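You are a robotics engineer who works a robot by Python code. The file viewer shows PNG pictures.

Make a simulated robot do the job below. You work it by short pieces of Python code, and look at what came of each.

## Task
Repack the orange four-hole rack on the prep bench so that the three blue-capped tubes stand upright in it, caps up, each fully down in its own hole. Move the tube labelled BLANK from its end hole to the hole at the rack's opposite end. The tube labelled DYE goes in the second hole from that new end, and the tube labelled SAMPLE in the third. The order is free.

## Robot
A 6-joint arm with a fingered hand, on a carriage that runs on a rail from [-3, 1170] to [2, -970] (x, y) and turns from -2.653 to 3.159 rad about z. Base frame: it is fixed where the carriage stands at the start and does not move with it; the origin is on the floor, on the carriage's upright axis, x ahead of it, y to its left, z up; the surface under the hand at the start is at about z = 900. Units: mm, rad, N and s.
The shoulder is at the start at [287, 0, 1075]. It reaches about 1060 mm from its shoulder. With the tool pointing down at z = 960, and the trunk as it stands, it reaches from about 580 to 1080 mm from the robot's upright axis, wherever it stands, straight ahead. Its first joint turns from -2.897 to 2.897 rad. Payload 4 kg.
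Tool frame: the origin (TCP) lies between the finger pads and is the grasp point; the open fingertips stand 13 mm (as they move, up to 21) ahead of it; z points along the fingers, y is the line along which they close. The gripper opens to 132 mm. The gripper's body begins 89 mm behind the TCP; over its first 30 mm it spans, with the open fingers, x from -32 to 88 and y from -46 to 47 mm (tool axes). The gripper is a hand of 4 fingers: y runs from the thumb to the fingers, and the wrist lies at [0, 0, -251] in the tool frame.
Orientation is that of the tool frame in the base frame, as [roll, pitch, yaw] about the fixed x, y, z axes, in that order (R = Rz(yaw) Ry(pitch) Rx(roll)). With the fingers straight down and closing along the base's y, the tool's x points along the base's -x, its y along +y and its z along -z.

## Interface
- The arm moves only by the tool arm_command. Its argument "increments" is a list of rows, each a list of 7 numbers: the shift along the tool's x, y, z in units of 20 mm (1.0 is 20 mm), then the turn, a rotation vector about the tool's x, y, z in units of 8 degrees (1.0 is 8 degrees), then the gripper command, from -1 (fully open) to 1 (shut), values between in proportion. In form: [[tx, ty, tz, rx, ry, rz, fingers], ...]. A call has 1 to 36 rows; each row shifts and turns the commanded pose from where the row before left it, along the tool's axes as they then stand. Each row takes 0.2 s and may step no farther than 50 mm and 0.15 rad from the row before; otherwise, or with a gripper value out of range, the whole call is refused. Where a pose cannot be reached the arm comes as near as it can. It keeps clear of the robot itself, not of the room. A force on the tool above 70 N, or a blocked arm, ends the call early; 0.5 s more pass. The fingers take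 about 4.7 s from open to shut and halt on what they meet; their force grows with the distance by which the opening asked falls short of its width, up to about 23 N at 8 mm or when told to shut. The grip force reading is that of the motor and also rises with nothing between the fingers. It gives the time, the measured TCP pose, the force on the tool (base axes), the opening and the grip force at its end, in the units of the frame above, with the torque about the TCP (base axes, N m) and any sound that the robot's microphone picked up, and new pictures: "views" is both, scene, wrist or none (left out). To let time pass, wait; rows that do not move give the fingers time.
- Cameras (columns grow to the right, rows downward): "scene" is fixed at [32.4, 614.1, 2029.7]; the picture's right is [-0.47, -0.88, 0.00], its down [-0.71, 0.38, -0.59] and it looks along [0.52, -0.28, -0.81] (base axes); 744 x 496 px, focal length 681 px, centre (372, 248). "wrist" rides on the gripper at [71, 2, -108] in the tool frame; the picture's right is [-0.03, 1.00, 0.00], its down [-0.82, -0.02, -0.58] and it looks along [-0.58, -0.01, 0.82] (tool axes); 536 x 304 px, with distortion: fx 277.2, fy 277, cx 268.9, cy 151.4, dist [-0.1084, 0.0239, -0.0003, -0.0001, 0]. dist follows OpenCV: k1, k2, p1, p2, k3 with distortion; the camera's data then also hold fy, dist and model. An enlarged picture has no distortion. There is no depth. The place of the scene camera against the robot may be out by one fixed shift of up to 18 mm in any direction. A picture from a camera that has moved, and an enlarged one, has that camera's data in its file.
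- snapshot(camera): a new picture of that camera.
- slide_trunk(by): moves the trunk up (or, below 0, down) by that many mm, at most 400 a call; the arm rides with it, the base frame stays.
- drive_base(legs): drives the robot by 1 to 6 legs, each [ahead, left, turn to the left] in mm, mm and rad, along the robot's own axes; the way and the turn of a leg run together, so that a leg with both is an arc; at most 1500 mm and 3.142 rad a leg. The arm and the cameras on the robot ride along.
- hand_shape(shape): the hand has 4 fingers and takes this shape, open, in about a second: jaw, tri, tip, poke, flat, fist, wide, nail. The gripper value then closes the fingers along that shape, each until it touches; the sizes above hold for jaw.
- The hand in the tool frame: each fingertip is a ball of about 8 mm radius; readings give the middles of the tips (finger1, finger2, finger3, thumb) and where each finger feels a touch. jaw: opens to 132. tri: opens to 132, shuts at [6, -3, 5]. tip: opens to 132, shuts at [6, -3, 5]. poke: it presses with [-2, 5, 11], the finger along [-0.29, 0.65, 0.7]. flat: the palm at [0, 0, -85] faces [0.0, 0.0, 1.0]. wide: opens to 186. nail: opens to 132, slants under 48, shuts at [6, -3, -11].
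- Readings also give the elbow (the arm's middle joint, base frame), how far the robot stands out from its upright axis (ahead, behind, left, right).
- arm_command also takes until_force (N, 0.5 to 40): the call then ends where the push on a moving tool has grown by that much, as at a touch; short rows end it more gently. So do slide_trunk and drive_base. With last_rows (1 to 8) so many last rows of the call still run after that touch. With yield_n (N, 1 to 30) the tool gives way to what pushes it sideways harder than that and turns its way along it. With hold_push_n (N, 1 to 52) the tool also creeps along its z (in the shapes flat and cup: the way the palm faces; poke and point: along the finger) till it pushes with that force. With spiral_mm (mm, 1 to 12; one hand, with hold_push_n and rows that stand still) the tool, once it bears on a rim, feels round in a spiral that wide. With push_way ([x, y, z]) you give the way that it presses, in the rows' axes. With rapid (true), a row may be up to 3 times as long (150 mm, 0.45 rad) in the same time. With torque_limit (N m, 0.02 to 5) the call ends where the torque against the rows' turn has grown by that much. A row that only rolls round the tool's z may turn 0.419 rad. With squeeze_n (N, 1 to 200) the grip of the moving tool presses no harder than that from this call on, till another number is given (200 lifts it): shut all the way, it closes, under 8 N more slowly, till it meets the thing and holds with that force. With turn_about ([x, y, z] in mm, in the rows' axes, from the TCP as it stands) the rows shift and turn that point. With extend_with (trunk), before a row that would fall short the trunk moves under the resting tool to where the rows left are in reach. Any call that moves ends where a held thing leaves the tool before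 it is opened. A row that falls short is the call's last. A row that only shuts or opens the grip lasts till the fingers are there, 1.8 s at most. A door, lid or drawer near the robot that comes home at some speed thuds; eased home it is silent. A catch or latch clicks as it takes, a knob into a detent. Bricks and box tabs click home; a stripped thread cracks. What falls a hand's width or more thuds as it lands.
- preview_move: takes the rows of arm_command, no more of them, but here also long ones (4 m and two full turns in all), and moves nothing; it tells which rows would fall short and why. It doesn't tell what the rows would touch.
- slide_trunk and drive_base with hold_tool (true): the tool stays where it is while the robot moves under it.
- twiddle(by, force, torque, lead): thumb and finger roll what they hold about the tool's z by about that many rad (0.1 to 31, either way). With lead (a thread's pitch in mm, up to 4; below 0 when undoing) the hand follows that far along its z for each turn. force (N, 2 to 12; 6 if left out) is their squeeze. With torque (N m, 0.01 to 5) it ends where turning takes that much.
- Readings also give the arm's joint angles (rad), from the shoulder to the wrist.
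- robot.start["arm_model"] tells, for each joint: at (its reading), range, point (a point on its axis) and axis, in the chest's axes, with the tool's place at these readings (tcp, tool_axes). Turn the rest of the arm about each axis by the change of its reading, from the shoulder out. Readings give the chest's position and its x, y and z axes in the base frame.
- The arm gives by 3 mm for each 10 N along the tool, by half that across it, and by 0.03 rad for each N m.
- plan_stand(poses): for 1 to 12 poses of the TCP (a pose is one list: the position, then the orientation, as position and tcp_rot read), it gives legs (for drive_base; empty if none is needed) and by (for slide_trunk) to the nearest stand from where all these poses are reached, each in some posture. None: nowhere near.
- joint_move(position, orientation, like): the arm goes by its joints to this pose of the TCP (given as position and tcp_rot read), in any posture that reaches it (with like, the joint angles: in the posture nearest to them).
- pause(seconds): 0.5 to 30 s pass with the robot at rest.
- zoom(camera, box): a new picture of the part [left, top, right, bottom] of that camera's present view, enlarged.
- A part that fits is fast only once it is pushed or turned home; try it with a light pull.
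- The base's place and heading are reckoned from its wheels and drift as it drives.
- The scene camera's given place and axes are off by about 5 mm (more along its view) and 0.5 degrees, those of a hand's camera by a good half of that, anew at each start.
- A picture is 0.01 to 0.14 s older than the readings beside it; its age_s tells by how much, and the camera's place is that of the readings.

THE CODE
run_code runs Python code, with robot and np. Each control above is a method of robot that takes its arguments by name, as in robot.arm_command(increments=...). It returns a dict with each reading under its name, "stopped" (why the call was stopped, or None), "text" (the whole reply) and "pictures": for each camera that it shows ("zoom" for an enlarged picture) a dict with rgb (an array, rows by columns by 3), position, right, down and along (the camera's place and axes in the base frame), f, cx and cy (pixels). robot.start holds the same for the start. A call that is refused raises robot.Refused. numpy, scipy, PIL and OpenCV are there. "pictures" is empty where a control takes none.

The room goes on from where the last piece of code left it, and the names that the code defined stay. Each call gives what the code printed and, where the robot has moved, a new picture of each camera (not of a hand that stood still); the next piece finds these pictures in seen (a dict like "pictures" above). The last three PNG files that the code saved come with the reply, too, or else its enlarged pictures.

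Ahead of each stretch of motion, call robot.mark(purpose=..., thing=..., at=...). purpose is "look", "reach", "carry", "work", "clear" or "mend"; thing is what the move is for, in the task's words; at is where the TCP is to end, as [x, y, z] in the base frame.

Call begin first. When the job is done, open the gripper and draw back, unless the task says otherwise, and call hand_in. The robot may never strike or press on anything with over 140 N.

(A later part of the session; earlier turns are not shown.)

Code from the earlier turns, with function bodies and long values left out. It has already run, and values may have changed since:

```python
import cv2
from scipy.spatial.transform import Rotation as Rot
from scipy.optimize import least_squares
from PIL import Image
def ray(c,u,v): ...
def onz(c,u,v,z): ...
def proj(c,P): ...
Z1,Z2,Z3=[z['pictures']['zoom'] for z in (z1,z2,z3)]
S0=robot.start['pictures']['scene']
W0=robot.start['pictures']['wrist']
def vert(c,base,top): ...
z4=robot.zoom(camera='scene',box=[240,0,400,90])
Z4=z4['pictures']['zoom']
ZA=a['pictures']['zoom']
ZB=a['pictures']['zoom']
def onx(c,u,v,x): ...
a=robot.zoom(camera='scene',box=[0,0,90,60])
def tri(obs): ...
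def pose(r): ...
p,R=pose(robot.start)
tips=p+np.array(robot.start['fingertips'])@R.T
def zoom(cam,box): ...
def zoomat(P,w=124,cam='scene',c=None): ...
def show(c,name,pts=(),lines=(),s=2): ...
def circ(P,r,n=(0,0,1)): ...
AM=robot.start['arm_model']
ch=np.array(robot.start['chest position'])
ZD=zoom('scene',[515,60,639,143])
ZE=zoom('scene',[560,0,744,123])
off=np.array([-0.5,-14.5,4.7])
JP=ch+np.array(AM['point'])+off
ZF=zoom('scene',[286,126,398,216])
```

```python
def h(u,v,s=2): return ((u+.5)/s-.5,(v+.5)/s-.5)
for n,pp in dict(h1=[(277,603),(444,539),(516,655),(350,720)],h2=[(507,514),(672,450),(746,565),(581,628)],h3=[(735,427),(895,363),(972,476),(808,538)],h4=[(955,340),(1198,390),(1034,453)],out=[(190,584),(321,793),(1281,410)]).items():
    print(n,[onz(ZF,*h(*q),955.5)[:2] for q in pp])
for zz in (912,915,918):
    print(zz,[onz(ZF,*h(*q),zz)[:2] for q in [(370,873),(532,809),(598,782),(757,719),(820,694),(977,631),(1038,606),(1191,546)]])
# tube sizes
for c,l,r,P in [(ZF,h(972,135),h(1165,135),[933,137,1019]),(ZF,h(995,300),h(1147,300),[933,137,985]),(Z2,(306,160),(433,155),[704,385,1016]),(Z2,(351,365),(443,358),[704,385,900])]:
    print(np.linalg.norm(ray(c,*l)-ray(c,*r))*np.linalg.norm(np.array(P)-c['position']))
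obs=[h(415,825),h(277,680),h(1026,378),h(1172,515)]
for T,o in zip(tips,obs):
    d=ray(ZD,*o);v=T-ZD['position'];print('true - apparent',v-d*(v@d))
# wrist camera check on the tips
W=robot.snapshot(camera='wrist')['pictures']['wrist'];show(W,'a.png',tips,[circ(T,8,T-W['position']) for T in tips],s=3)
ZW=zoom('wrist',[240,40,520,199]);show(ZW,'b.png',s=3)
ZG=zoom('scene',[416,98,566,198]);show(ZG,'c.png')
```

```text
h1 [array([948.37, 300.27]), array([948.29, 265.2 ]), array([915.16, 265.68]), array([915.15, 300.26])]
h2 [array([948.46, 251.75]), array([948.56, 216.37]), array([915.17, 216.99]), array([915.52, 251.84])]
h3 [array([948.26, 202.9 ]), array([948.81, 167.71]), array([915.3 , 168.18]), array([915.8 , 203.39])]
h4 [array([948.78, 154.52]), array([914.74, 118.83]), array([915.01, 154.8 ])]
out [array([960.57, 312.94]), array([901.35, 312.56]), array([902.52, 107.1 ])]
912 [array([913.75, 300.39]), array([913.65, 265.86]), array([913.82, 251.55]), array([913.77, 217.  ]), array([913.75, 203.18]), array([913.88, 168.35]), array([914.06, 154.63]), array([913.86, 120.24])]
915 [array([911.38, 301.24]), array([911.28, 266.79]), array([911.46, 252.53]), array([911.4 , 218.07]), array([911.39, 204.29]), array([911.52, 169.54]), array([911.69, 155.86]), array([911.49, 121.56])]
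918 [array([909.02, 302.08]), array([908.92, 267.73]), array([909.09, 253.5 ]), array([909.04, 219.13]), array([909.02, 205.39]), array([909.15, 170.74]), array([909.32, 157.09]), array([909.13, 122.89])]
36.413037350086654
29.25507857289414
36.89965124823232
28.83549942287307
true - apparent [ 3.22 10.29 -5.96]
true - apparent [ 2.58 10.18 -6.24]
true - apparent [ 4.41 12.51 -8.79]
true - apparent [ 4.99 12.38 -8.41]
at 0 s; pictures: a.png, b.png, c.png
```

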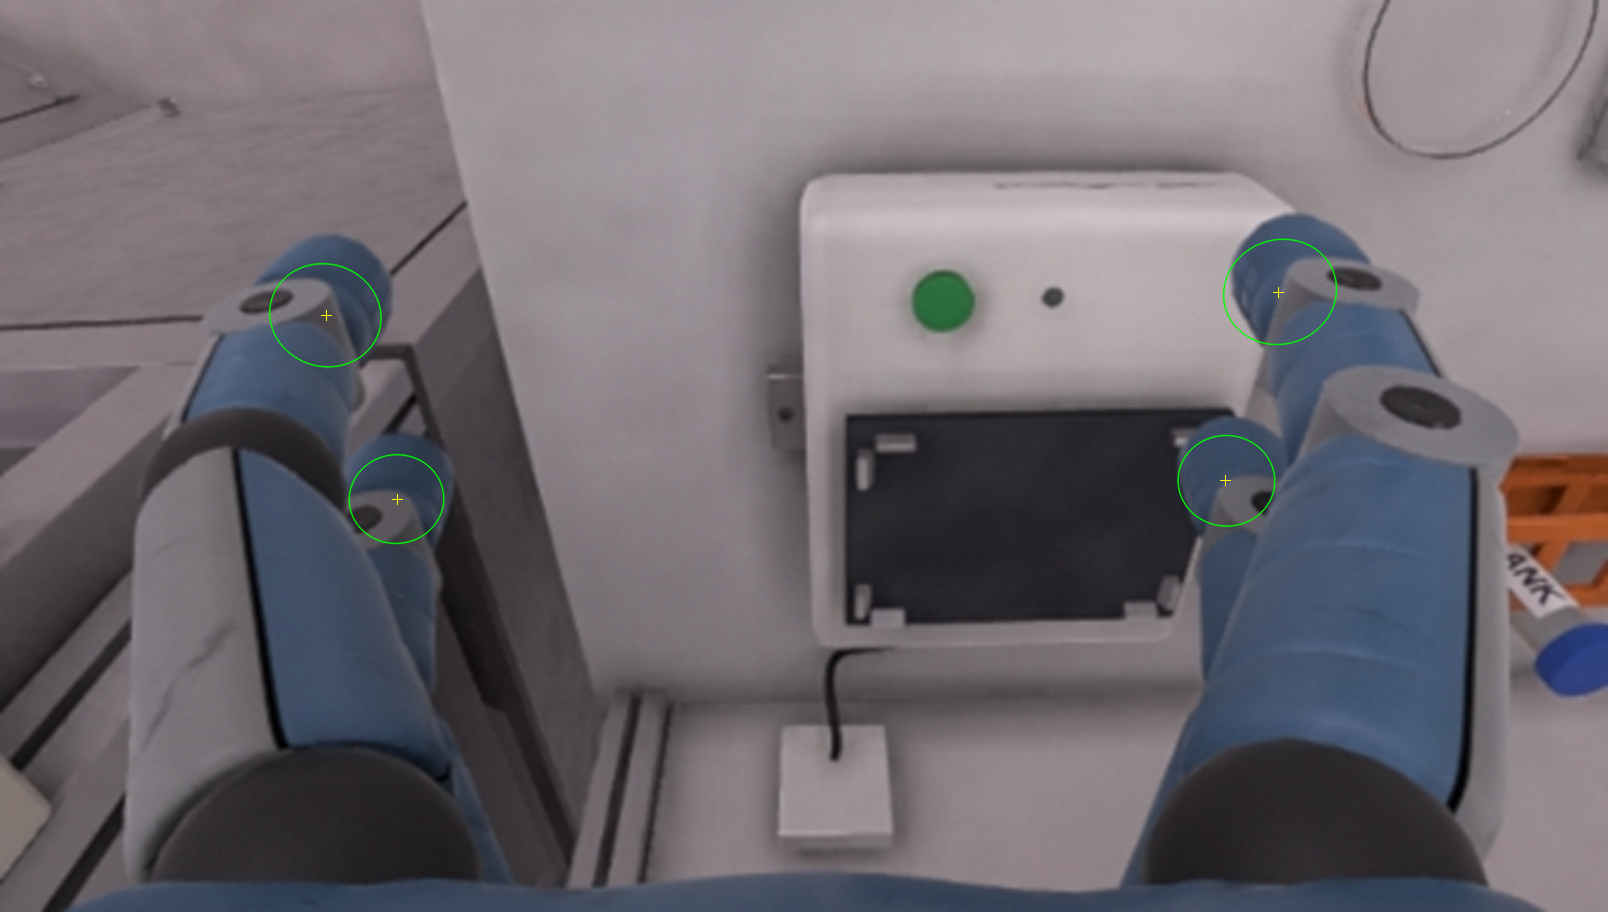

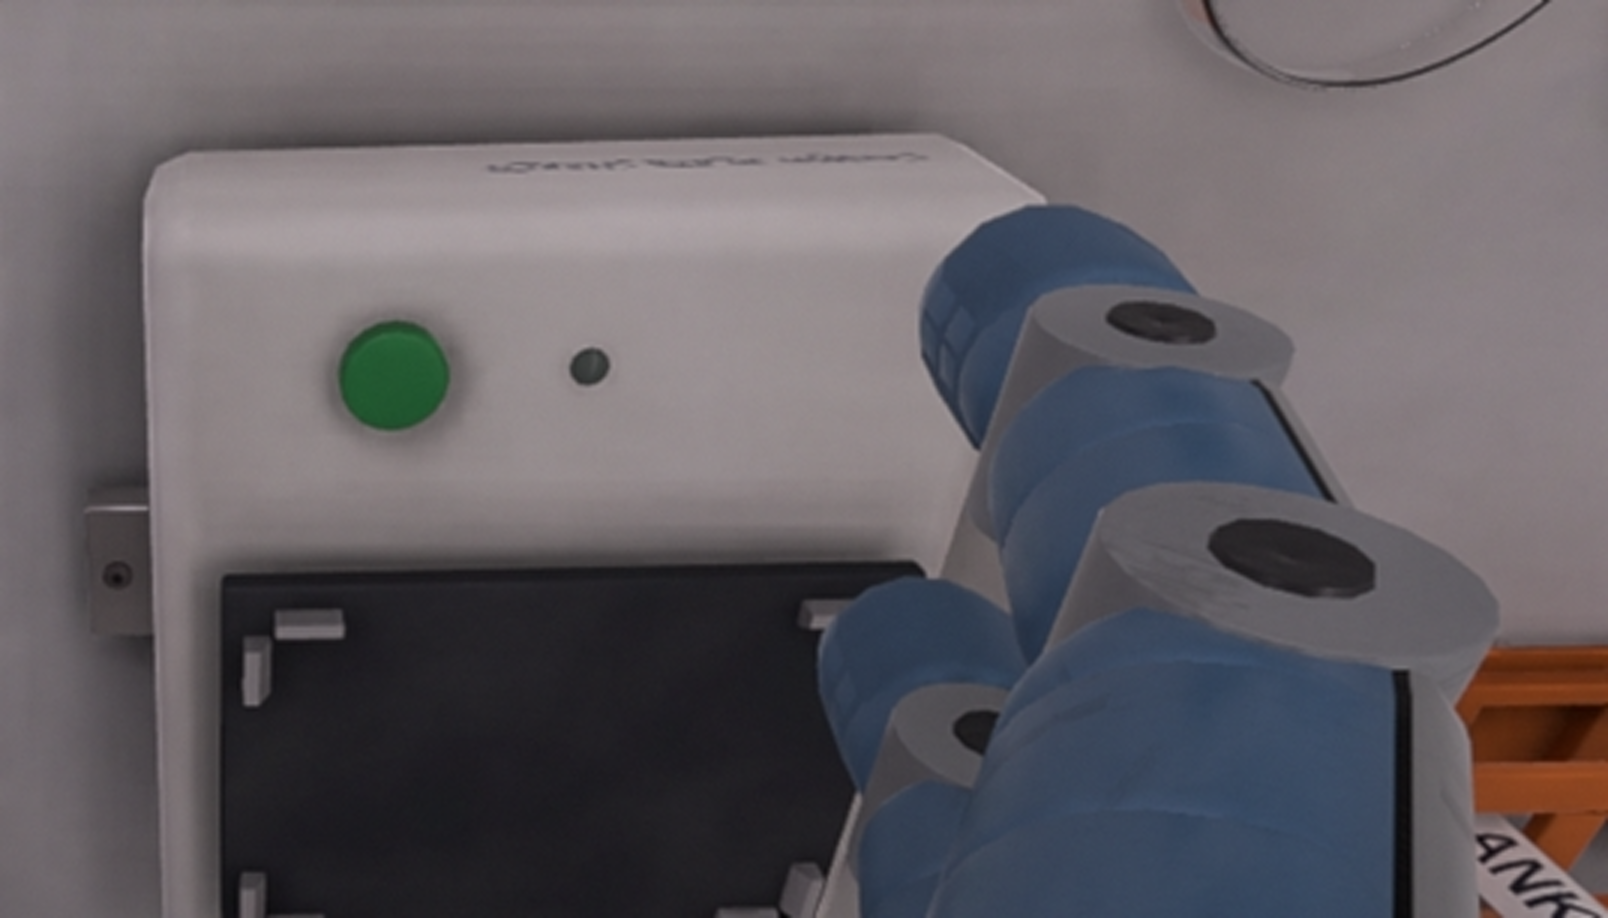

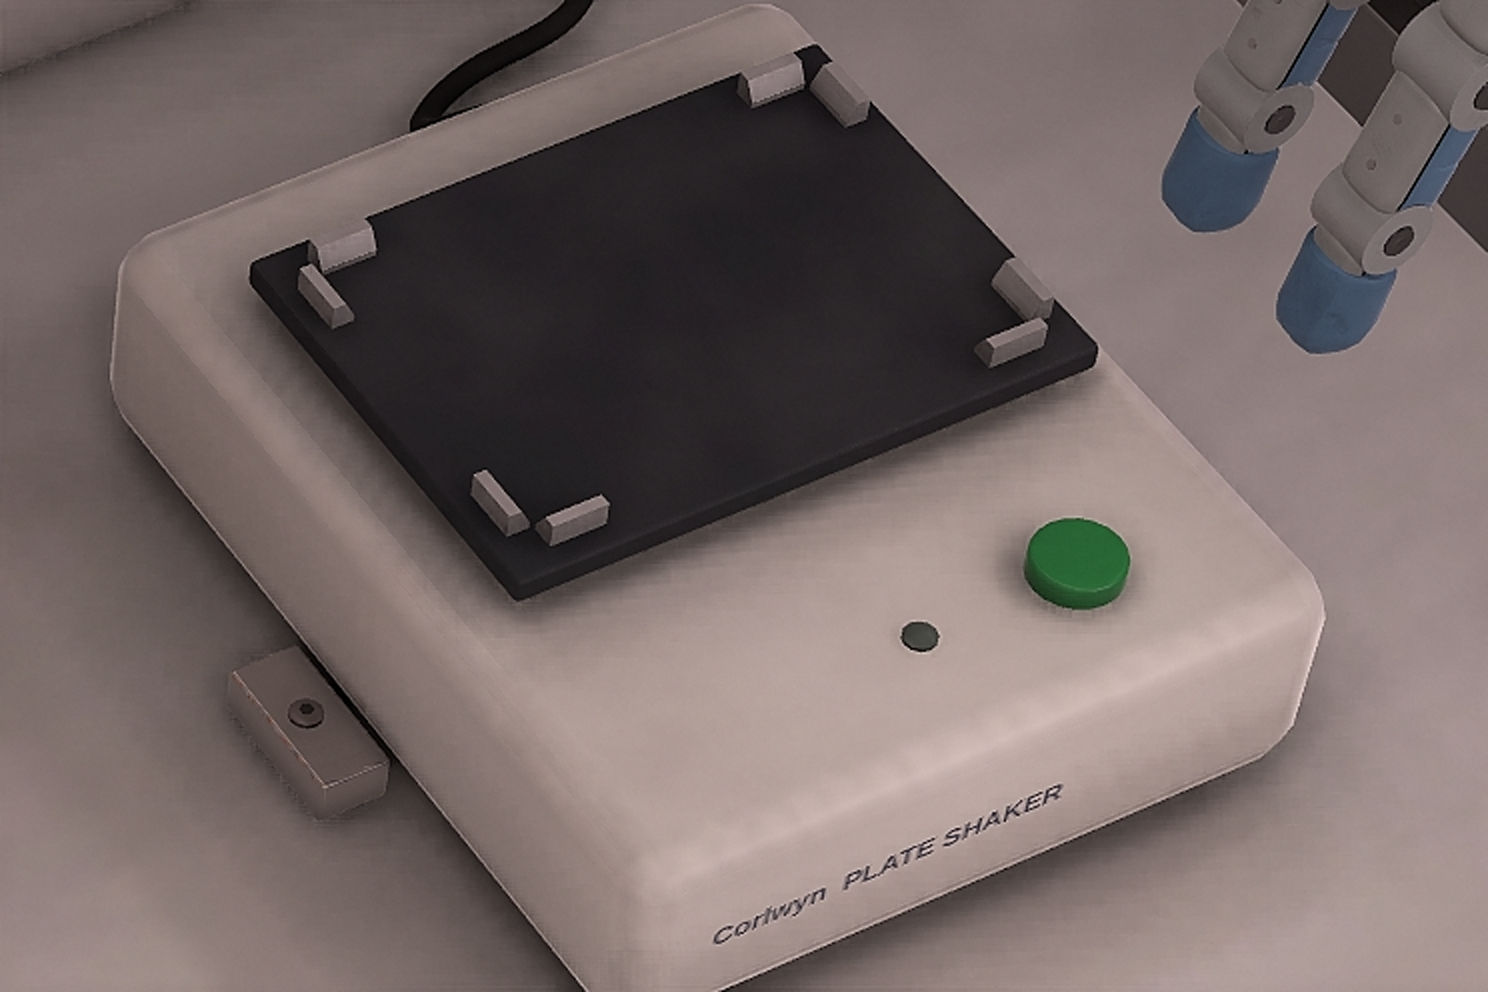

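```python
def Rdown(yaw): return Rot.from_euler('z',yaw,degrees=True).as_matrix()@np.diag([-1.,1,-1])
def rows_from(p0,R0,poses):
    out=[];p=np.array(p0,float);R=R0
    for P,Q,g in poses:
        d=R.T@(np.array(P)-p)/20;w=Rot.from_matrix(R.T@Q).as_rotvec()/np.radians(8)
        out.append([float(x) for x in (*d,*w,g)]);p=np.array(P,float);R=Q
    return out
def fk(q,chest):
    pts=np.array(AM['point'],float);ax=np.array(AM['axis'],float);tcp=np.array(AM['tcp'],float);T=np.array(AM['tool_axes'],float).T
    for i in range(7):
        if i==2: continue
        Q=Rot.from_rotvec(ax[i]/np.linalg.norm(ax[i])*(q[i]-AM['at'][i])).as_matrix();o=pts[i].copy()
        pts[i+1:]=(pts[i+1:]-o)@Q.T+o;ax[i+1:]=ax[i+1:]@Q.T;tcp=Q@(tcp-o)+o;T=Q@T
    return pts+chest,ax,tcp+chest,T
def ik(P,Q,chest,q0):
    def f(x):
        q=np.insert(x,2,0);_,_,t,T=fk(q,chest);return np.r_[t-P,300*Rot.from_matrix(Q.T@T).as_rotvec()]
    s=least_squares(f,np.delete(q0,2));return np.insert(s.x,2,0),np.linalg.norm(s.fun)
for by,bz in [(0,1076),(0,1000),(0,980),(225,950)]:
  print('base y',by,'shoulder',bz)
  for P in [(930,154,1065),(930,300,1065),(930,300,1000),(603,638,1000),(703,402,1000)]:
    c=np.array([287,by,bz]);q,e=ik(np.array(P),Rdown(90),c,np.array([-.3,.6,0,1.2,0,1.3,-2.8]));pts,ax,_,_=fk(q,c)
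    print(P,q,round(e,1),'elbow',pts[3],'slope',np.degrees(np.arcsin(ax[4][2])).round(1))
R90=Rdown(90)
up=np.array([0,0,90])
wp=[(np.array(P)+up,R90,0) for P in [(780,130,1045),(930,154,1045),(930,154,1000),(930,154,1065),(930,300,1065),(930,300,1000),(930,300,1050),(603,638,1060),(603,638,1000),(703,402,1000)]]
print(robot.preview_move(increments=rows_from(p,R,wp))['text'])
for n,b,t in [('beaker',(383/2,668/2),(359/2,618/2)),('buffer',(441/2,478/2),(418/2,385/2)),('flask',(295/2,522/2),(254/2,432/2)),('tray',(604/2,786/2),(598/2,772/2))]:
    print(n,vert(S0,b,t))
```

```text
base y 0 shoulder 1076
(930, 154, 1065) [-0.23  0.65  0.    1.21 -0.    1.27 -2.91] 0.0 elbow [ 568.93   67.54 1387.98] slope -17.0
(930, 300, 1065) [-0.44  0.8   0.    0.94 -0.    1.4  -2.71] 0.0 elbow [ 588.12  140.51 1342.38] slope -10.0
(930, 300, 1000) [-0.44  0.83  0.    1.06 -0.    1.25 -2.71] 0.0 elbow [ 595.25  143.84 1332.26] slope -18.4
(603, 638, 1000) [-1.11  0.84  0.    1.05 -0.    1.26 -2.03] 0.0 elbow [ 438.77  306.49 1329.79] slope -18.1
(703, 402, 1000) [-0.77  0.51  0.    1.64 -0.    0.99 -2.37] 0.0 elbow [ 461.72  168.86 1425.77] slope -33.6
base y 0 shoulder 1000
(930, 154, 1065) [-0.23  0.63  0.    1.05 -0.    1.46 -2.91] 0.0 elbow [ 562.27   65.94 1318.21] slope -6.4
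(930, 300, 1065) [-0.44  0.81  0.    0.72 -0.    1.61 -2.71] 0.0 elbow [ 590.77  141.74 1262.7 ] slope 2.1
(930, 300, 1000) [-0.44  0.8   0.    0.92 -0.    1.42 -2.71] 0.0 elbow [ 587.61  140.27 1267.1 ] slope -8.5
(603, 638, 1000) [-1.11  0.81  0.    0.9  -0.    1.43 -2.03] 0.0 elbow [ 435.21  299.31 1264.25] slope -8.0
(703, 402, 1000) [-0.77  0.44  0.    1.54 -0.    1.16 -2.37] 0.0 elbow [ 443.81  151.56 1365.81] slope -23.7
base y 0 shoulder 980
(930, 154, 1065) [-0.23  0.63  0.    0.99 -0.    1.51 -2.91] 0.0 elbow [ 562.7    66.05 1297.81] slope -3.3
(930, 300, 1065) [-0.44  0.83  0.    0.63 -0.    1.68 -2.71] 0.0 elbow [ 595.    143.72 1236.63] slope 6.1
(930, 300, 1000) [-0.44  0.8   0.    0.87 -0.    1.48 -2.71] 0.0 elbow [ 587.32  140.14 1247.48] slope -5.5
(603, 638, 1000) [-1.11  0.81  0.    0.85 -0.    1.48 -2.03] 0.0 elbow [ 435.14  299.16 1244.45] slope -5.0
(703, 402, 1000) [-0.77  0.43  0.    1.51 -0.    1.2  -2.37] 0.0 elbow [ 440.22  148.09 1348.74] slope -21.0
base y 225 shoulder 950
(930, 154, 1065) [ 0.11  0.59  0.    0.98 -0.    1.56 -3.25] 0.0 elbow [ 556.03  195.31 1278.81] slope -0.4
(930, 300, 1065) [-0.12  0.6   0.    0.98 -0.    1.57 -3.03] 0.0 elbow [ 556.31  256.43 1278.43] slope -0.3
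(930, 300, 1000) [-0.12  0.59  0.    1.16 -0.    1.39 -3.03] 0.0 elbow [ 555.44  256.33 1279.15] slope -10.3
(603, 638, 1000) [-0.92  0.28  0.    1.66 -0.    1.21 -2.22] 0.0 elbow [ 380.65  347.44 1347.01] slope -20.7
(703, 402, 1000) [-0.4   0.12  0.    1.86 -0.    1.16 -2.74] 0.0 elbow [ 371.39  260.93 1365.89] slope -23.7
every row is in reach
fingertips at the last pose, as now bent (base frame): [[630.0, 385.0, 1085.0], [630.0, 421.0, 1085.0], [778.0, 421.0, 1085.0], [778.0, 385.0, 1085.0]]
beaker (array([740.68, 621.96, 900.  ]), array([740.66, 623.49, 992.23]))
buffer (array([925.55, 495.2 , 900.  ]), array([ 924.95,  490.87, 1045.41]))
flask (array([942.25, 645.22, 900.  ]), array([ 942.28,  644.53, 1044.88]))
tray (array([535.29, 487.93, 900.  ]), array([535.94, 490.56, 930.73]))
at 0 s; pictures: scene, wrist
```

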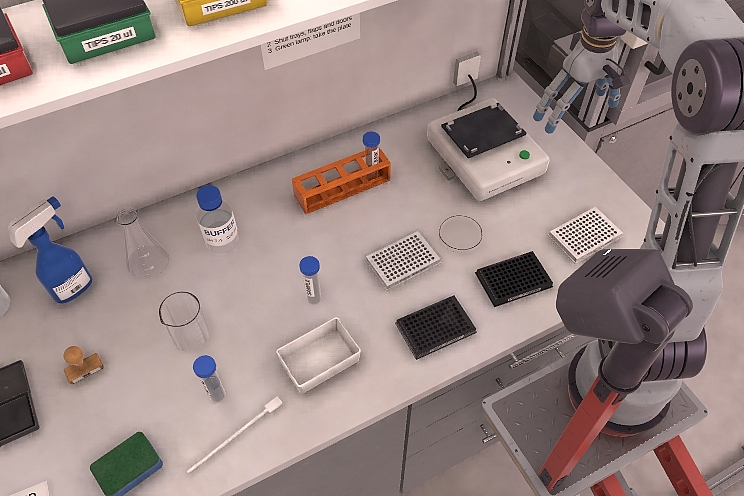

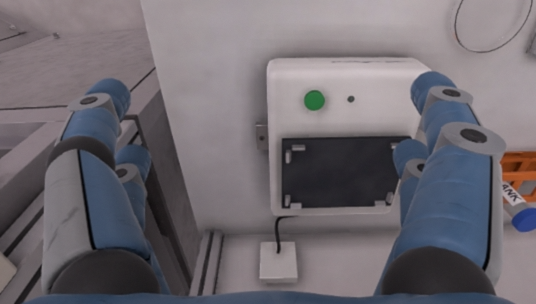

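```python
print('bench edge',onz(S0,410,398,900),onz(S0,230,486,900))
for zz in (700,750,780,800,850):
    print(zz,'base ring',onz(S0,620,392,zz),'platform front',onz(S0,483,400,zz),onz(S0,570,358,zz))
print('shaker',vert(ZG,h(1293,730),h(1325,612)),onz(ZG,*h(1293,730),900))
ZH=zoom('scene',[440,300,734,496])
```

```text
bench edge [437.23 323.26 900.  ] [442.03 659.52 900.  ]
700 base ring [ 314.69 -122.9   700.  ] platform front [434.04 140.08 700.  ] [426.91 -79.28 700.  ]
750 base ring [304.08 -95.18 750.  ] platform front [418.94 157.91 750.  ] [412.08 -53.2  750.  ]
780 base ring [297.71 -78.56 780.  ] platform front [409.88 168.6  780.  ] [403.18 -37.56 780.  ]
800 base ring [293.46 -67.47 800.  ] platform front [403.84 175.73 800.  ] [397.24 -27.13 800.  ]
850 base ring [282.85 -39.76 850.  ] platform front [388.73 193.56 850.  ] [382.41  -1.06 850.  ]
shaker (array([ 762.38, -213.66,  900.  ]), array([ 762.99, -213.12,  938.01])) [ 762.38 -213.66  900.  ]
at 0 s; pictures: 019_zoom.png
```

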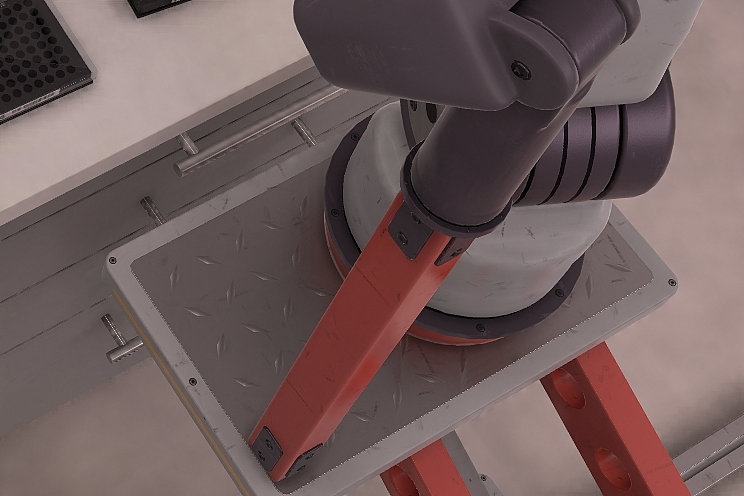

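```python
def ony(c,u,v,y):
    d=ray(c,u,v);o=np.array(c['position']);return o+d*(y-o[1])/d[1]
for a,b,y in [((606,343),(691,495),-70),((540,380),(605,495),-30)]:
    A=ony(ZH,*a,y);B=ony(ZH,*b,y);print(A,B,np.degrees(np.arctan2((A-B)[2],(A-B)[0])))
for zz in (880,900,913):print([onz(ZH,*q,zz) for q in [(105,255),(680,285),(275,500),(468,225)]])
print('handle',[onz(ZH,180,170,zz) for zz in (780,800,820)],[onz(ZH,184,136,zz) for zz in (780,800,820)])
ZI=zoom('scene',[560,373,744,496])
```

```text
[166.22 -70.   864.86] [ 62.39 -70.   824.07] 21.44435740207845
[171.59 -30.   830.46] [ 91.04 -30.   801.28] 19.914691679212357
[array([379.69, 207.44, 880.  ]), array([ 171.97, -136.42,  880.  ]), array([185.54, 203.31, 880.  ]), array([276.96, -35.  , 880.  ])]
[array([373.65, 214.52, 900.  ]), array([ 169.55, -123.36,  900.  ]), array([182.87, 210.45, 900.  ]), array([272.71, -23.71, 900.  ])]
[array([369.72, 219.11, 913.  ]), array([ 167.97, -114.87,  913.  ]), array([181.14, 215.1 , 913.  ]), array([269.94, -16.37, 913.  ])]
handle [array([442.24,  79.72, 780.  ]), array([435.68,  88.27, 800.  ]), array([429.12,  96.83, 820.  ])] [array([465.57,  59.61, 780.  ]), array([458.64,  68.49, 800.  ]), array([451.71,  77.36, 820.  ])]
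at 0 s; pictures: 020_zoom.png
```

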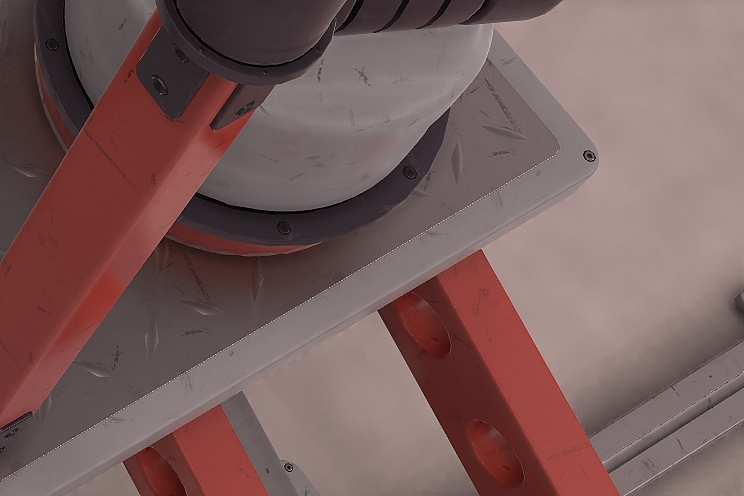

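```python
from scipy.interpolate import CubicSpline, PchipInterpolator
from scipy.spatial.transform import Slerp
def G(w): return float(np.clip(1-2*w/132,-1,1))
def brief(r):
    for k in ('stopped','time','position','tcp_rot','wrist_force','torque','gripper_width','finger_force','fingertips','joint angles','elbow','chest position'): print(k,r.get(k))
def ease(n):
    t=np.arange(1,n+1)/n; return 0.35*t+0.65*(3*t**2-2*t**3)
CMD=dict(p=p.copy(),R=R.copy(),g=-1.)
def bez(ctrl,n):
    c=np.array(ctrl,float);t=np.linspace(0,1,400)
    from math import comb
    m=len(c)-1;B=sum(comb(m,i)*((1-t)**(m-i)*t**i)[:,None]*c[i] for i in range(m+1))
    s=np.r_[0,np.cumsum(np.linalg.norm(np.diff(B,axis=0),axis=1))]
    if s[-1]<1e-6: return np.repeat(c[-1:],n,0)
    return np.c_[[np.interp(ease(n)*s[-1],s,B[:,k]) for k in range(3)]].T
def go(P,Q=None,g=None,n=8,via=(),hold=0,**kw):
    Q=CMD['R'] if Q is None else Q; g=CMD['g'] if g is None else g
    pts=bez([CMD['p'],*via,P],n);sl=Slerp([0,1],Rot.from_matrix([CMD['R'],Q]));e=np.clip(ease(n),0,1)
    poses=[(pts[i],sl(e[i]).as_matrix(),CMD['g']+(g-CMD['g'])*(i+1)/n) for i in range(n)]
    poses+=[poses[-1]]*hold
    r=robot.arm_command(increments=rows_from(CMD['p'],CMD['R'],poses),**kw)
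    if r['stopped']: CMD['p'],CMD['R']=pose(r);CMD['g']=g
    else: CMD.update(p=np.array(P,float),R=Q,g=g)
    return r
robot.mark(purpose='reach',thing='tube labelled BLANK',at=[930,154,1005])
r=robot.slide_trunk(by=-115,hold_tool=True);print(r['text'])
CMD['p'],CMD['R']=pose(r)
if not r['stopped']:
    r=go([815,95,1055],R90,G(64),n=16,via=[[735,0,1075]]);print(r['text'])
```

```text
time: 2.4
position: [724.9, -184.2, 1121.7]
tcp_rot: [3.141, 0.0, -3.141]
wrist_force: [0.1, -0.6, -0.9]
torque: [0.03, -0.02, 0.0]
gripper_width: 131.9
finger_force: 0.1
shape: jaw
fingertips: [[17.8, 73.3, 5.5], [-17.8, 73.7, 4.7], [-18.5, -74.0, 5.1], [17.9, -74.2, 5.1]]
joint angles: [0.421, 0.072, 0.0, 1.627, 0.0, 1.442, -1.991]
elbow: [379.0, -30.4, 1381.8]
trunk travel left (down, up): [-276.0, 352.0]
robot x, y, heading: [-0.4, 0.2, 0.002]
stands out: [777.0, 300.0, 1400.0, 1200.0]
chest position: [315.7, -0.6, 961.2]
chest axes: [[1.0, 0.0, 0.0], [0.0, 1.0, 0.0], [0.0, 0.0, 1.0]]
time: 6.1
position: [815.2, 94.6, 1053.9]
tcp_rot: [-3.142, -0.001, -1.571]
wrist_force: [-0.5, 0.0, 1.1]
torque: [-0.02, -0.01, 0.03]
gripper_width: 63.6
finger_force: 0.0
shape: jaw
fingertips: [[18.1, 39.7, 4.6], [-18.7, 37.6, 4.7], [-18.0, -38.5, 4.4], [18.5, -39.7, 5.1]]
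joint angles: [-0.188, 0.229, 0.0, 1.606, -0.002, 1.307, -2.95]
elbow: [447.2, 24.4, 1365.8]
joints allow a turn about the tool's z of: [5.934, 0.0]
trunk travel left (down, up): [-276.0, 352.0]
robot x, y, heading: [-0.4, 0.2, 0.002]
stands out: [887.0, 300.0, 1400.0, 1200.0]
chest position: [315.7, -0.6, 961.2]
chest axes: [[1.0, 0.0, 0.0], [0.0, 1.0, 0.0], [0.0, 0.0, 1.0]]
at 6 s; pictures: scene, wrist
```

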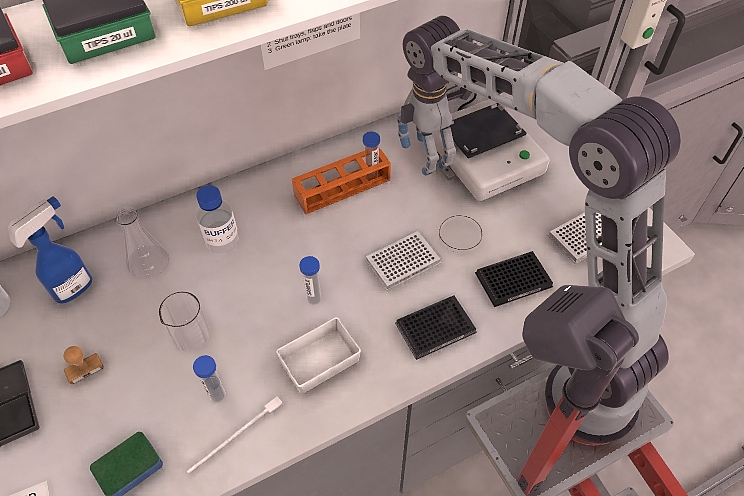

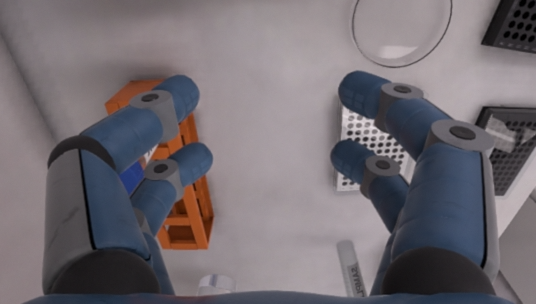

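```python
r1=r;p1,R1=pose(r);W1=seen['wrist']
def joints(r): 
    pts,ax,t,T=fk(np.array(r['joint angles']),np.array(r['chest position']));return pts,ax
def tipsof(r):
    p,R=pose(r);return p+np.array(r['fingertips'])@R.T
pts,ax=joints(r);print(pts,p1-251*R1[:,2])
ZJ=zoom('scene',[380,0,560,120]);off=-np.array([3.8,11.3,-7.3])
show(ZJ,'a.png',pts+off,[pts[3:]+off,circ(pts[5]+off+45*ax[5],40,ax[5]),circ(pts[5]+off,40,ax[5]),circ(pts[5]+off-45*ax[5],40,ax[5]),np.array([pts[5]+off-60*ax[5],pts[5]+off+60*ax[5]])])
ZK=zoom('scene',[360,100,484,183]);show(ZK,'b.png',tipsof(r)+off)
ZL=zoom('wrist',[0,70,335,260]);show(ZL,'c.png',s=3)
```

```text
[[ 315.7    -0.6   798.7 ]
 [ 315.7    -0.6   961.2 ]
 [ 344.09    4.78 1085.07]
 [ 448.51   24.7  1365.06]
 [ 572.91   48.3  1372.33]
 [ 815.31   94.51 1305.5 ]
 [ 815.36   94.3  1235.5 ]] [ 815.3    94.85 1304.9 ]
at 6 s; pictures: a.png, b.png, c.png
```

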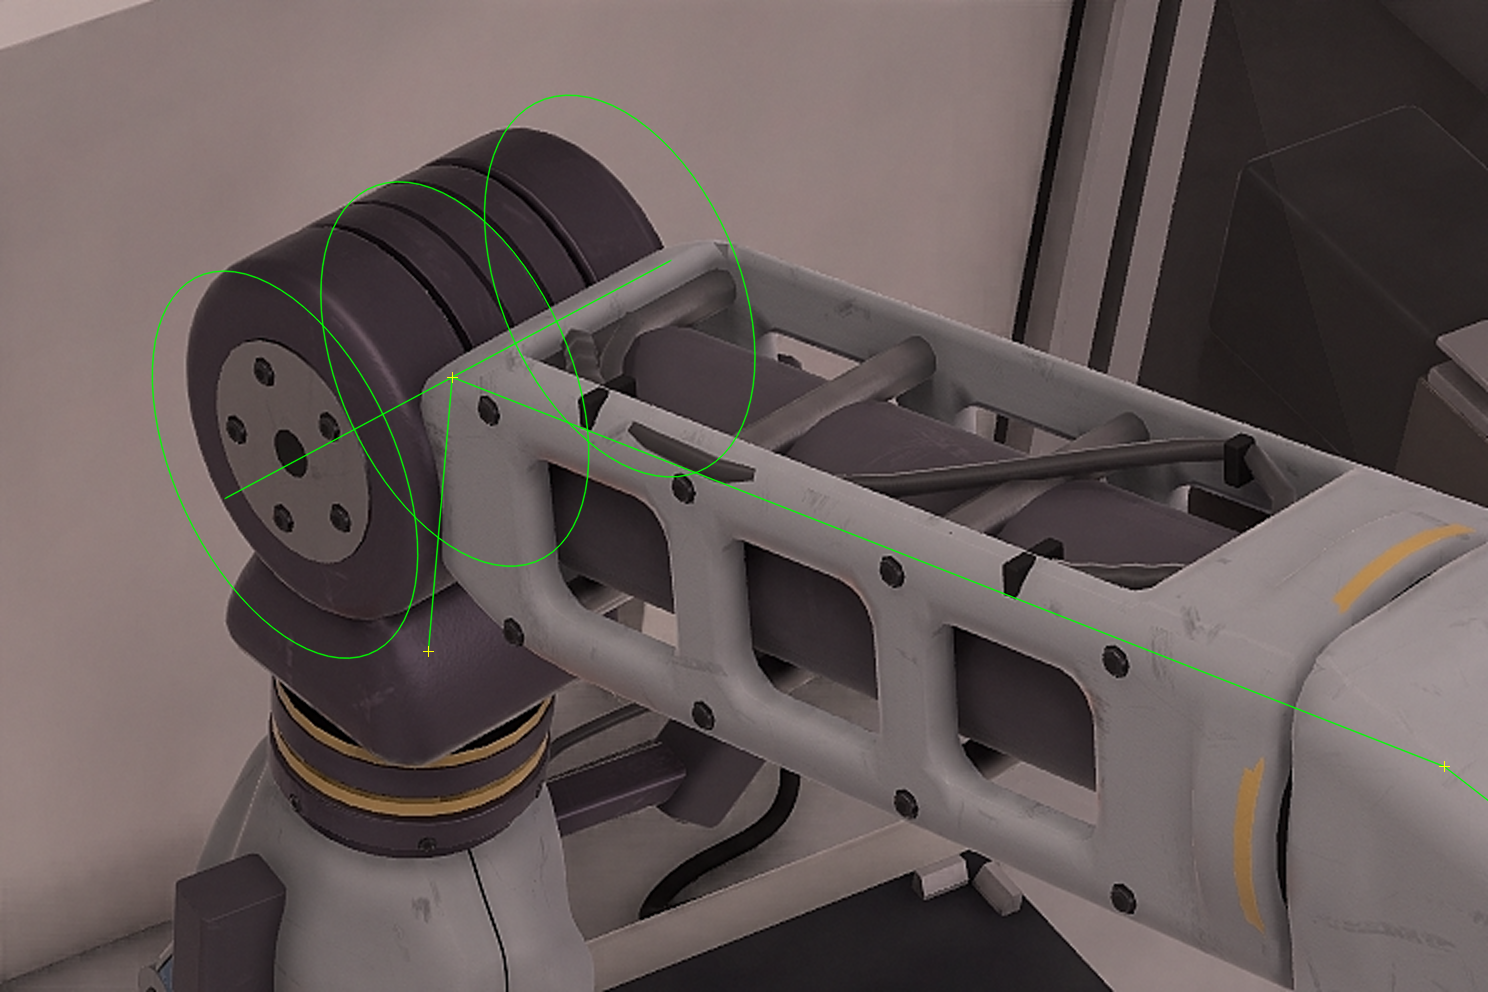

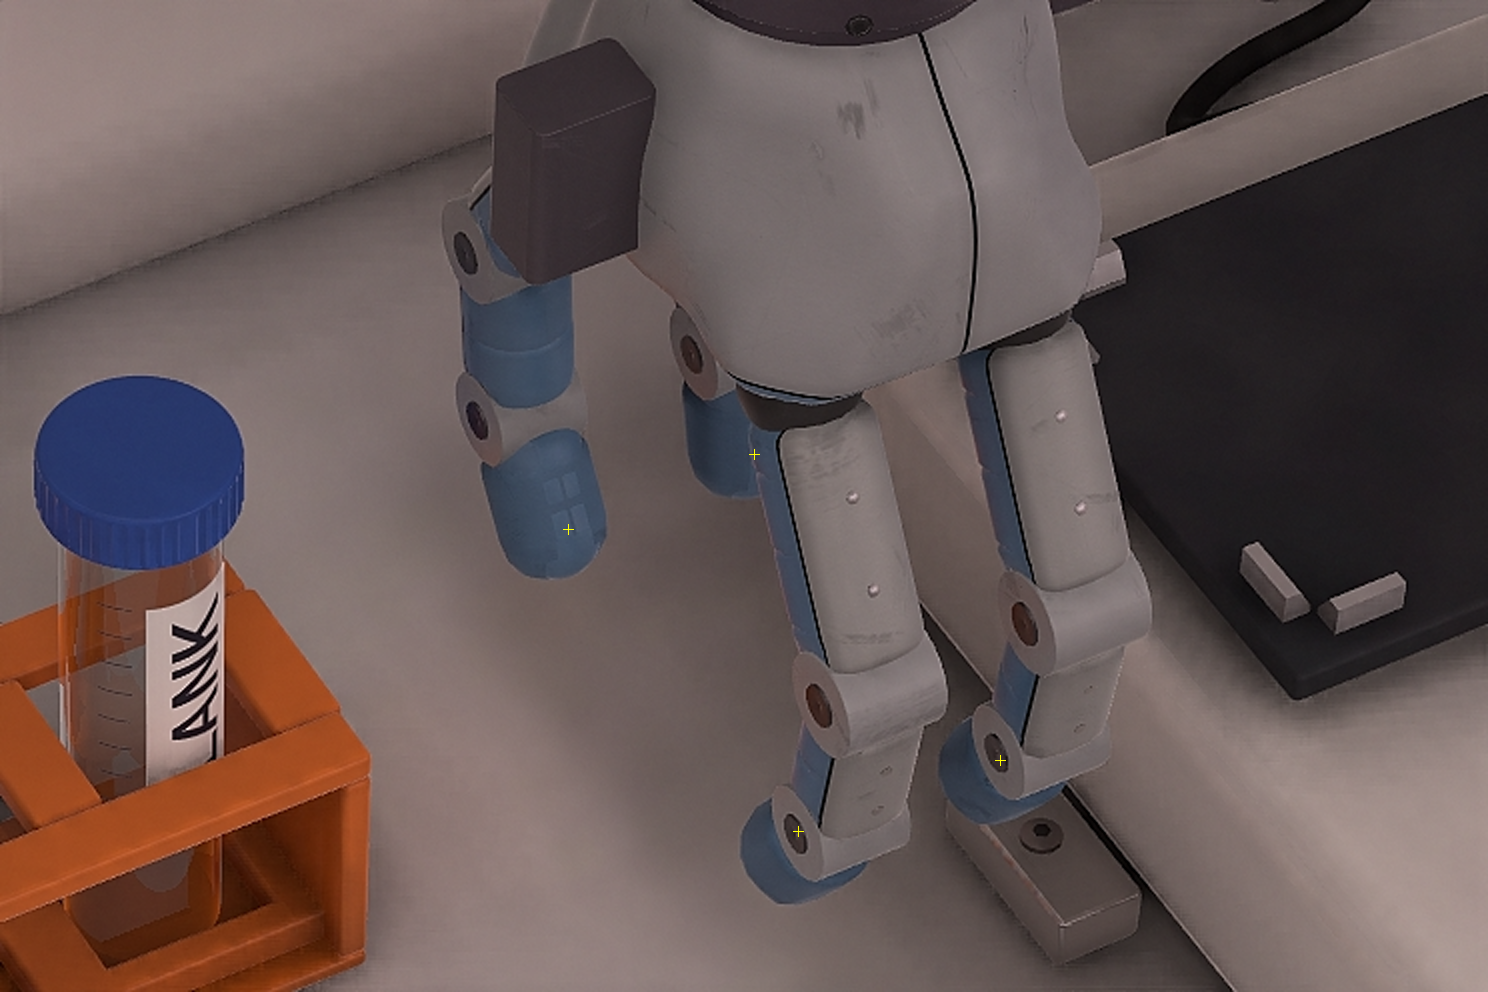

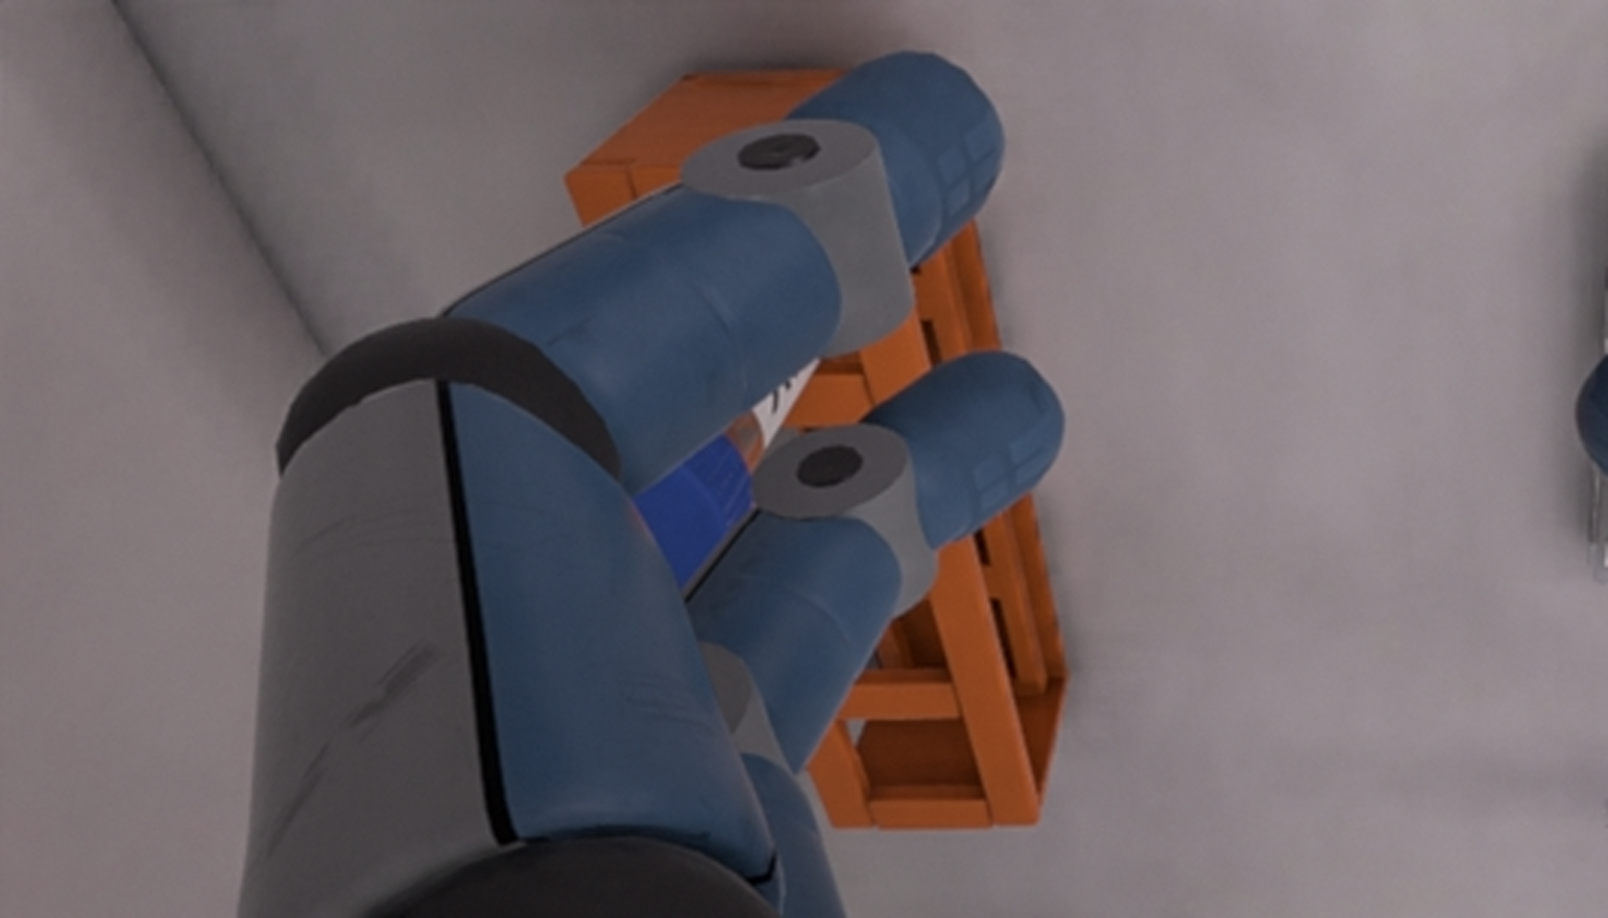

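```python
# bundle adjustment: scene pose error, wrist mount error, rack pose, free points
def corr(c,x):
    wr=np.linalg.norm(c['position']-S0['position'])>1
    e=x[6:12] if wr else x[0:6]
    A=np.c_[c['right'],c['down'],c['along']];U,_,V=np.linalg.svd(A);A=U@V
    B=A@Rot.from_rotvec(np.radians(e[3:])).as_matrix()
    d=dict(c);d.update(position=c['position']+A@e[:3],right=B[:,0],down=B[:,1],along=B[:,2]);return d
def rackpt(x,k):
    cx,cy,zb,yaw,H,pitch,hw,L,Wd=x[12:21]
    if k[0]=='o': l=np.array([k[1]*Wd,k[2]*L,k[3]*H])
    else: l=np.array([k[2]*hw,(2.5-k[1])*pitch+k[3]*hw,H])
    return np.array([cx,cy,zb])+Rot.from_euler('z',yaw,degrees=True).apply(l)
OB=[] # cam, pixel, target, sigma mm
def ob(c,uv,t,s=2,sig=.6): OB.append((c,h(*uv,s),t,sig))
for i,pp in enumerate([[(277,603),(444,539),(516,655),(350,720)],[(507,514),(672,450),(746,565),(581,628)],[(735,427),(895,363),(972,476),(808,538)],[(955,340),None,(1198,390),(1034,453)]]):
    for q,(a,b) in zip(pp,[(1,1),(1,-1),(-1,-1),(-1,1)]):
        if q: ob(ZF,q,('h',i+1,a,b))
for q,k in [((190,582),(1,1,1)),((321,793),(-1,1,1)),((1281,410),(-1,-1,1)),((344,976),(-1,1,0)),((1277,600),(-1,-1,0)),((216,770),(1,1,0))]: ob(ZF,q,('o',*k))
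for q,k in [((1038,826),('o',-1,1,1)),((832,828),('o',1,1,1)),((564,177),('o',1,-1,1)),((690,73),('o',1,-1,0)),((1068,680),('o',-1,1,0)),((868,800),('h',1,1,1)),((985,799),('h',1,-1,1)),((958,718),('h',1,-1,-1))]: ob(ZL,q,k,3,.8)
ob(ZW,(394,381),'btn',3);ob(ZG,(1077,554),'btn');ob(ZW,(589,366),'led',3);ob(ZG,(920,635),'led');ob(ZW,(222,590),'pl',3,1);ob(ZG,(1097,347),'pl',2,1)
for T,o in zip(tips,[(415,825),(277,680),(1026,378),(1172,515)]): ob(ZD,o,T,2,2)
ob(ZK,(553,526),tipsof(r1)[2],2,2);ob(ZK,(795,851),tipsof(r1)[1],2,2);ob(ZK,(992,772),tipsof(r1)[0],2,2)
ob(ZJ,(291,453),pts[5]+43*ax[5],2,2)
FREE={'btn':[790,-150,960],'led':[790,-110,955],'pl':[830,-190,965]}
X0=np.r_[np.zeros(12),930,227,900,0,55.5,48.6,17.2,103,29.5]
def BA(verbose=True):
    names=list(FREE);x0=np.r_[X0,np.ravel([FREE[n] for n in names])]
    def res(x):
        out=[]
        for c,uv,t,sig in OB:
            P=x[21+3*names.index(t):][:3] if isinstance(t,str) else rackpt(x,t) if isinstance(t,tuple) else t
            d=corr(c,x);out+=list((proj(d,P)[0]-uv)*np.dot(P-d['position'],d['along'])/c['f']/sig)
        return np.r_[out,x[:3]/11,x[3:6]/.5,x[6:9]/2.5,x[9:12]/.3,(x[14]-900)/5]
    s=least_squares(res,x0);C=np.linalg.inv(s.jac.T@s.jac);x=s.x
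    if verbose:
        print('scene',x[:6],'wrist',x[6:12]);print('rack',x[12:21],'sd',np.sqrt(np.diag(C))[12:16]);print('rms',np.sqrt(np.mean(s.fun**2)),'max',np.abs(s.fun).max(),np.abs(s.fun).argmax()//2)
    for i,n in enumerate(names): FREE[n]=x[21+3*i:24+3*i]
    return x
X=BA();print(FREE)
for i in range(1,5): print(i,rackpt(X,('h',i,0,0)))
c=corr(ZF,X);print([onz(c,*h(1068,127),X[14]+zz) for zz in (117,119,121)])
```

```text
scene [-5.63  1.52 10.13 -0.12 -0.21  0.09] wrist [-0.72  2.73 -1.95 -0.03 -0.13 -0.21]
rack [929.26 222.45 901.24  -0.09  54.78  48.02  16.96 101.59  29.34] sd [1.61 1.33 2.17 0.23]
rms 0.6166280593940965 max 1.647522504316858 11
{'btn': array([ 782.68, -138.87,  964.43]), 'led': array([782.25, -98.82, 959.91]), 'pl': array([ 826.89, -173.7 ,  971.74])}
1 [929.37 294.47 956.03]
2 [929.3  246.46 956.03]
3 [929.23 198.44 956.03]
4 [929.15 150.43 956.03]
[array([ 931.22,  150.41, 1018.24]), array([ 929.44,  151.34, 1020.24]), array([ 927.66,  152.27, 1022.24])]
at 6 s; pictures: none, as the robot has not moved
```

```python
robot.mark(purpose='reach',thing='tube labelled BLANK',at=[929,151,1018])
r=go([929.3,151.2,1050],g=G(48),n=10);brief(r);r2=r
ZM=zoom('wrist',[120,60,420,230]);show(ZM,'a.png',s=3)
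ZN=zoom('scene',[300,90,424,173]);show(corr(ZN,X),'b.png',tipsof(r))
```

```text
stopped None
time 8.6
position [929.7, 151.8, 1049.1]
tcp_rot [3.141, -0.002, -1.575]
wrist_force [0.0, 0.5, 0.8]
torque [-0.01, 0.01, 0.02]
gripper_width 48.8
finger_force 0.1
fingertips [[17.7, 32.5, 5.5], [-19.0, 32.3, 4.8], [-17.7, -33.0, 5.1], [17.7, -32.4, 4.5]]
joint angles [-0.243, 0.548, 0.0, 1.131, -0.002, 1.463, -2.896]
elbow [564.4, 60.7, 1303.0]
chest position [315.7, -0.6, 961.2]
at 9 s; pictures: scene, wrist, a.png, b.png
```

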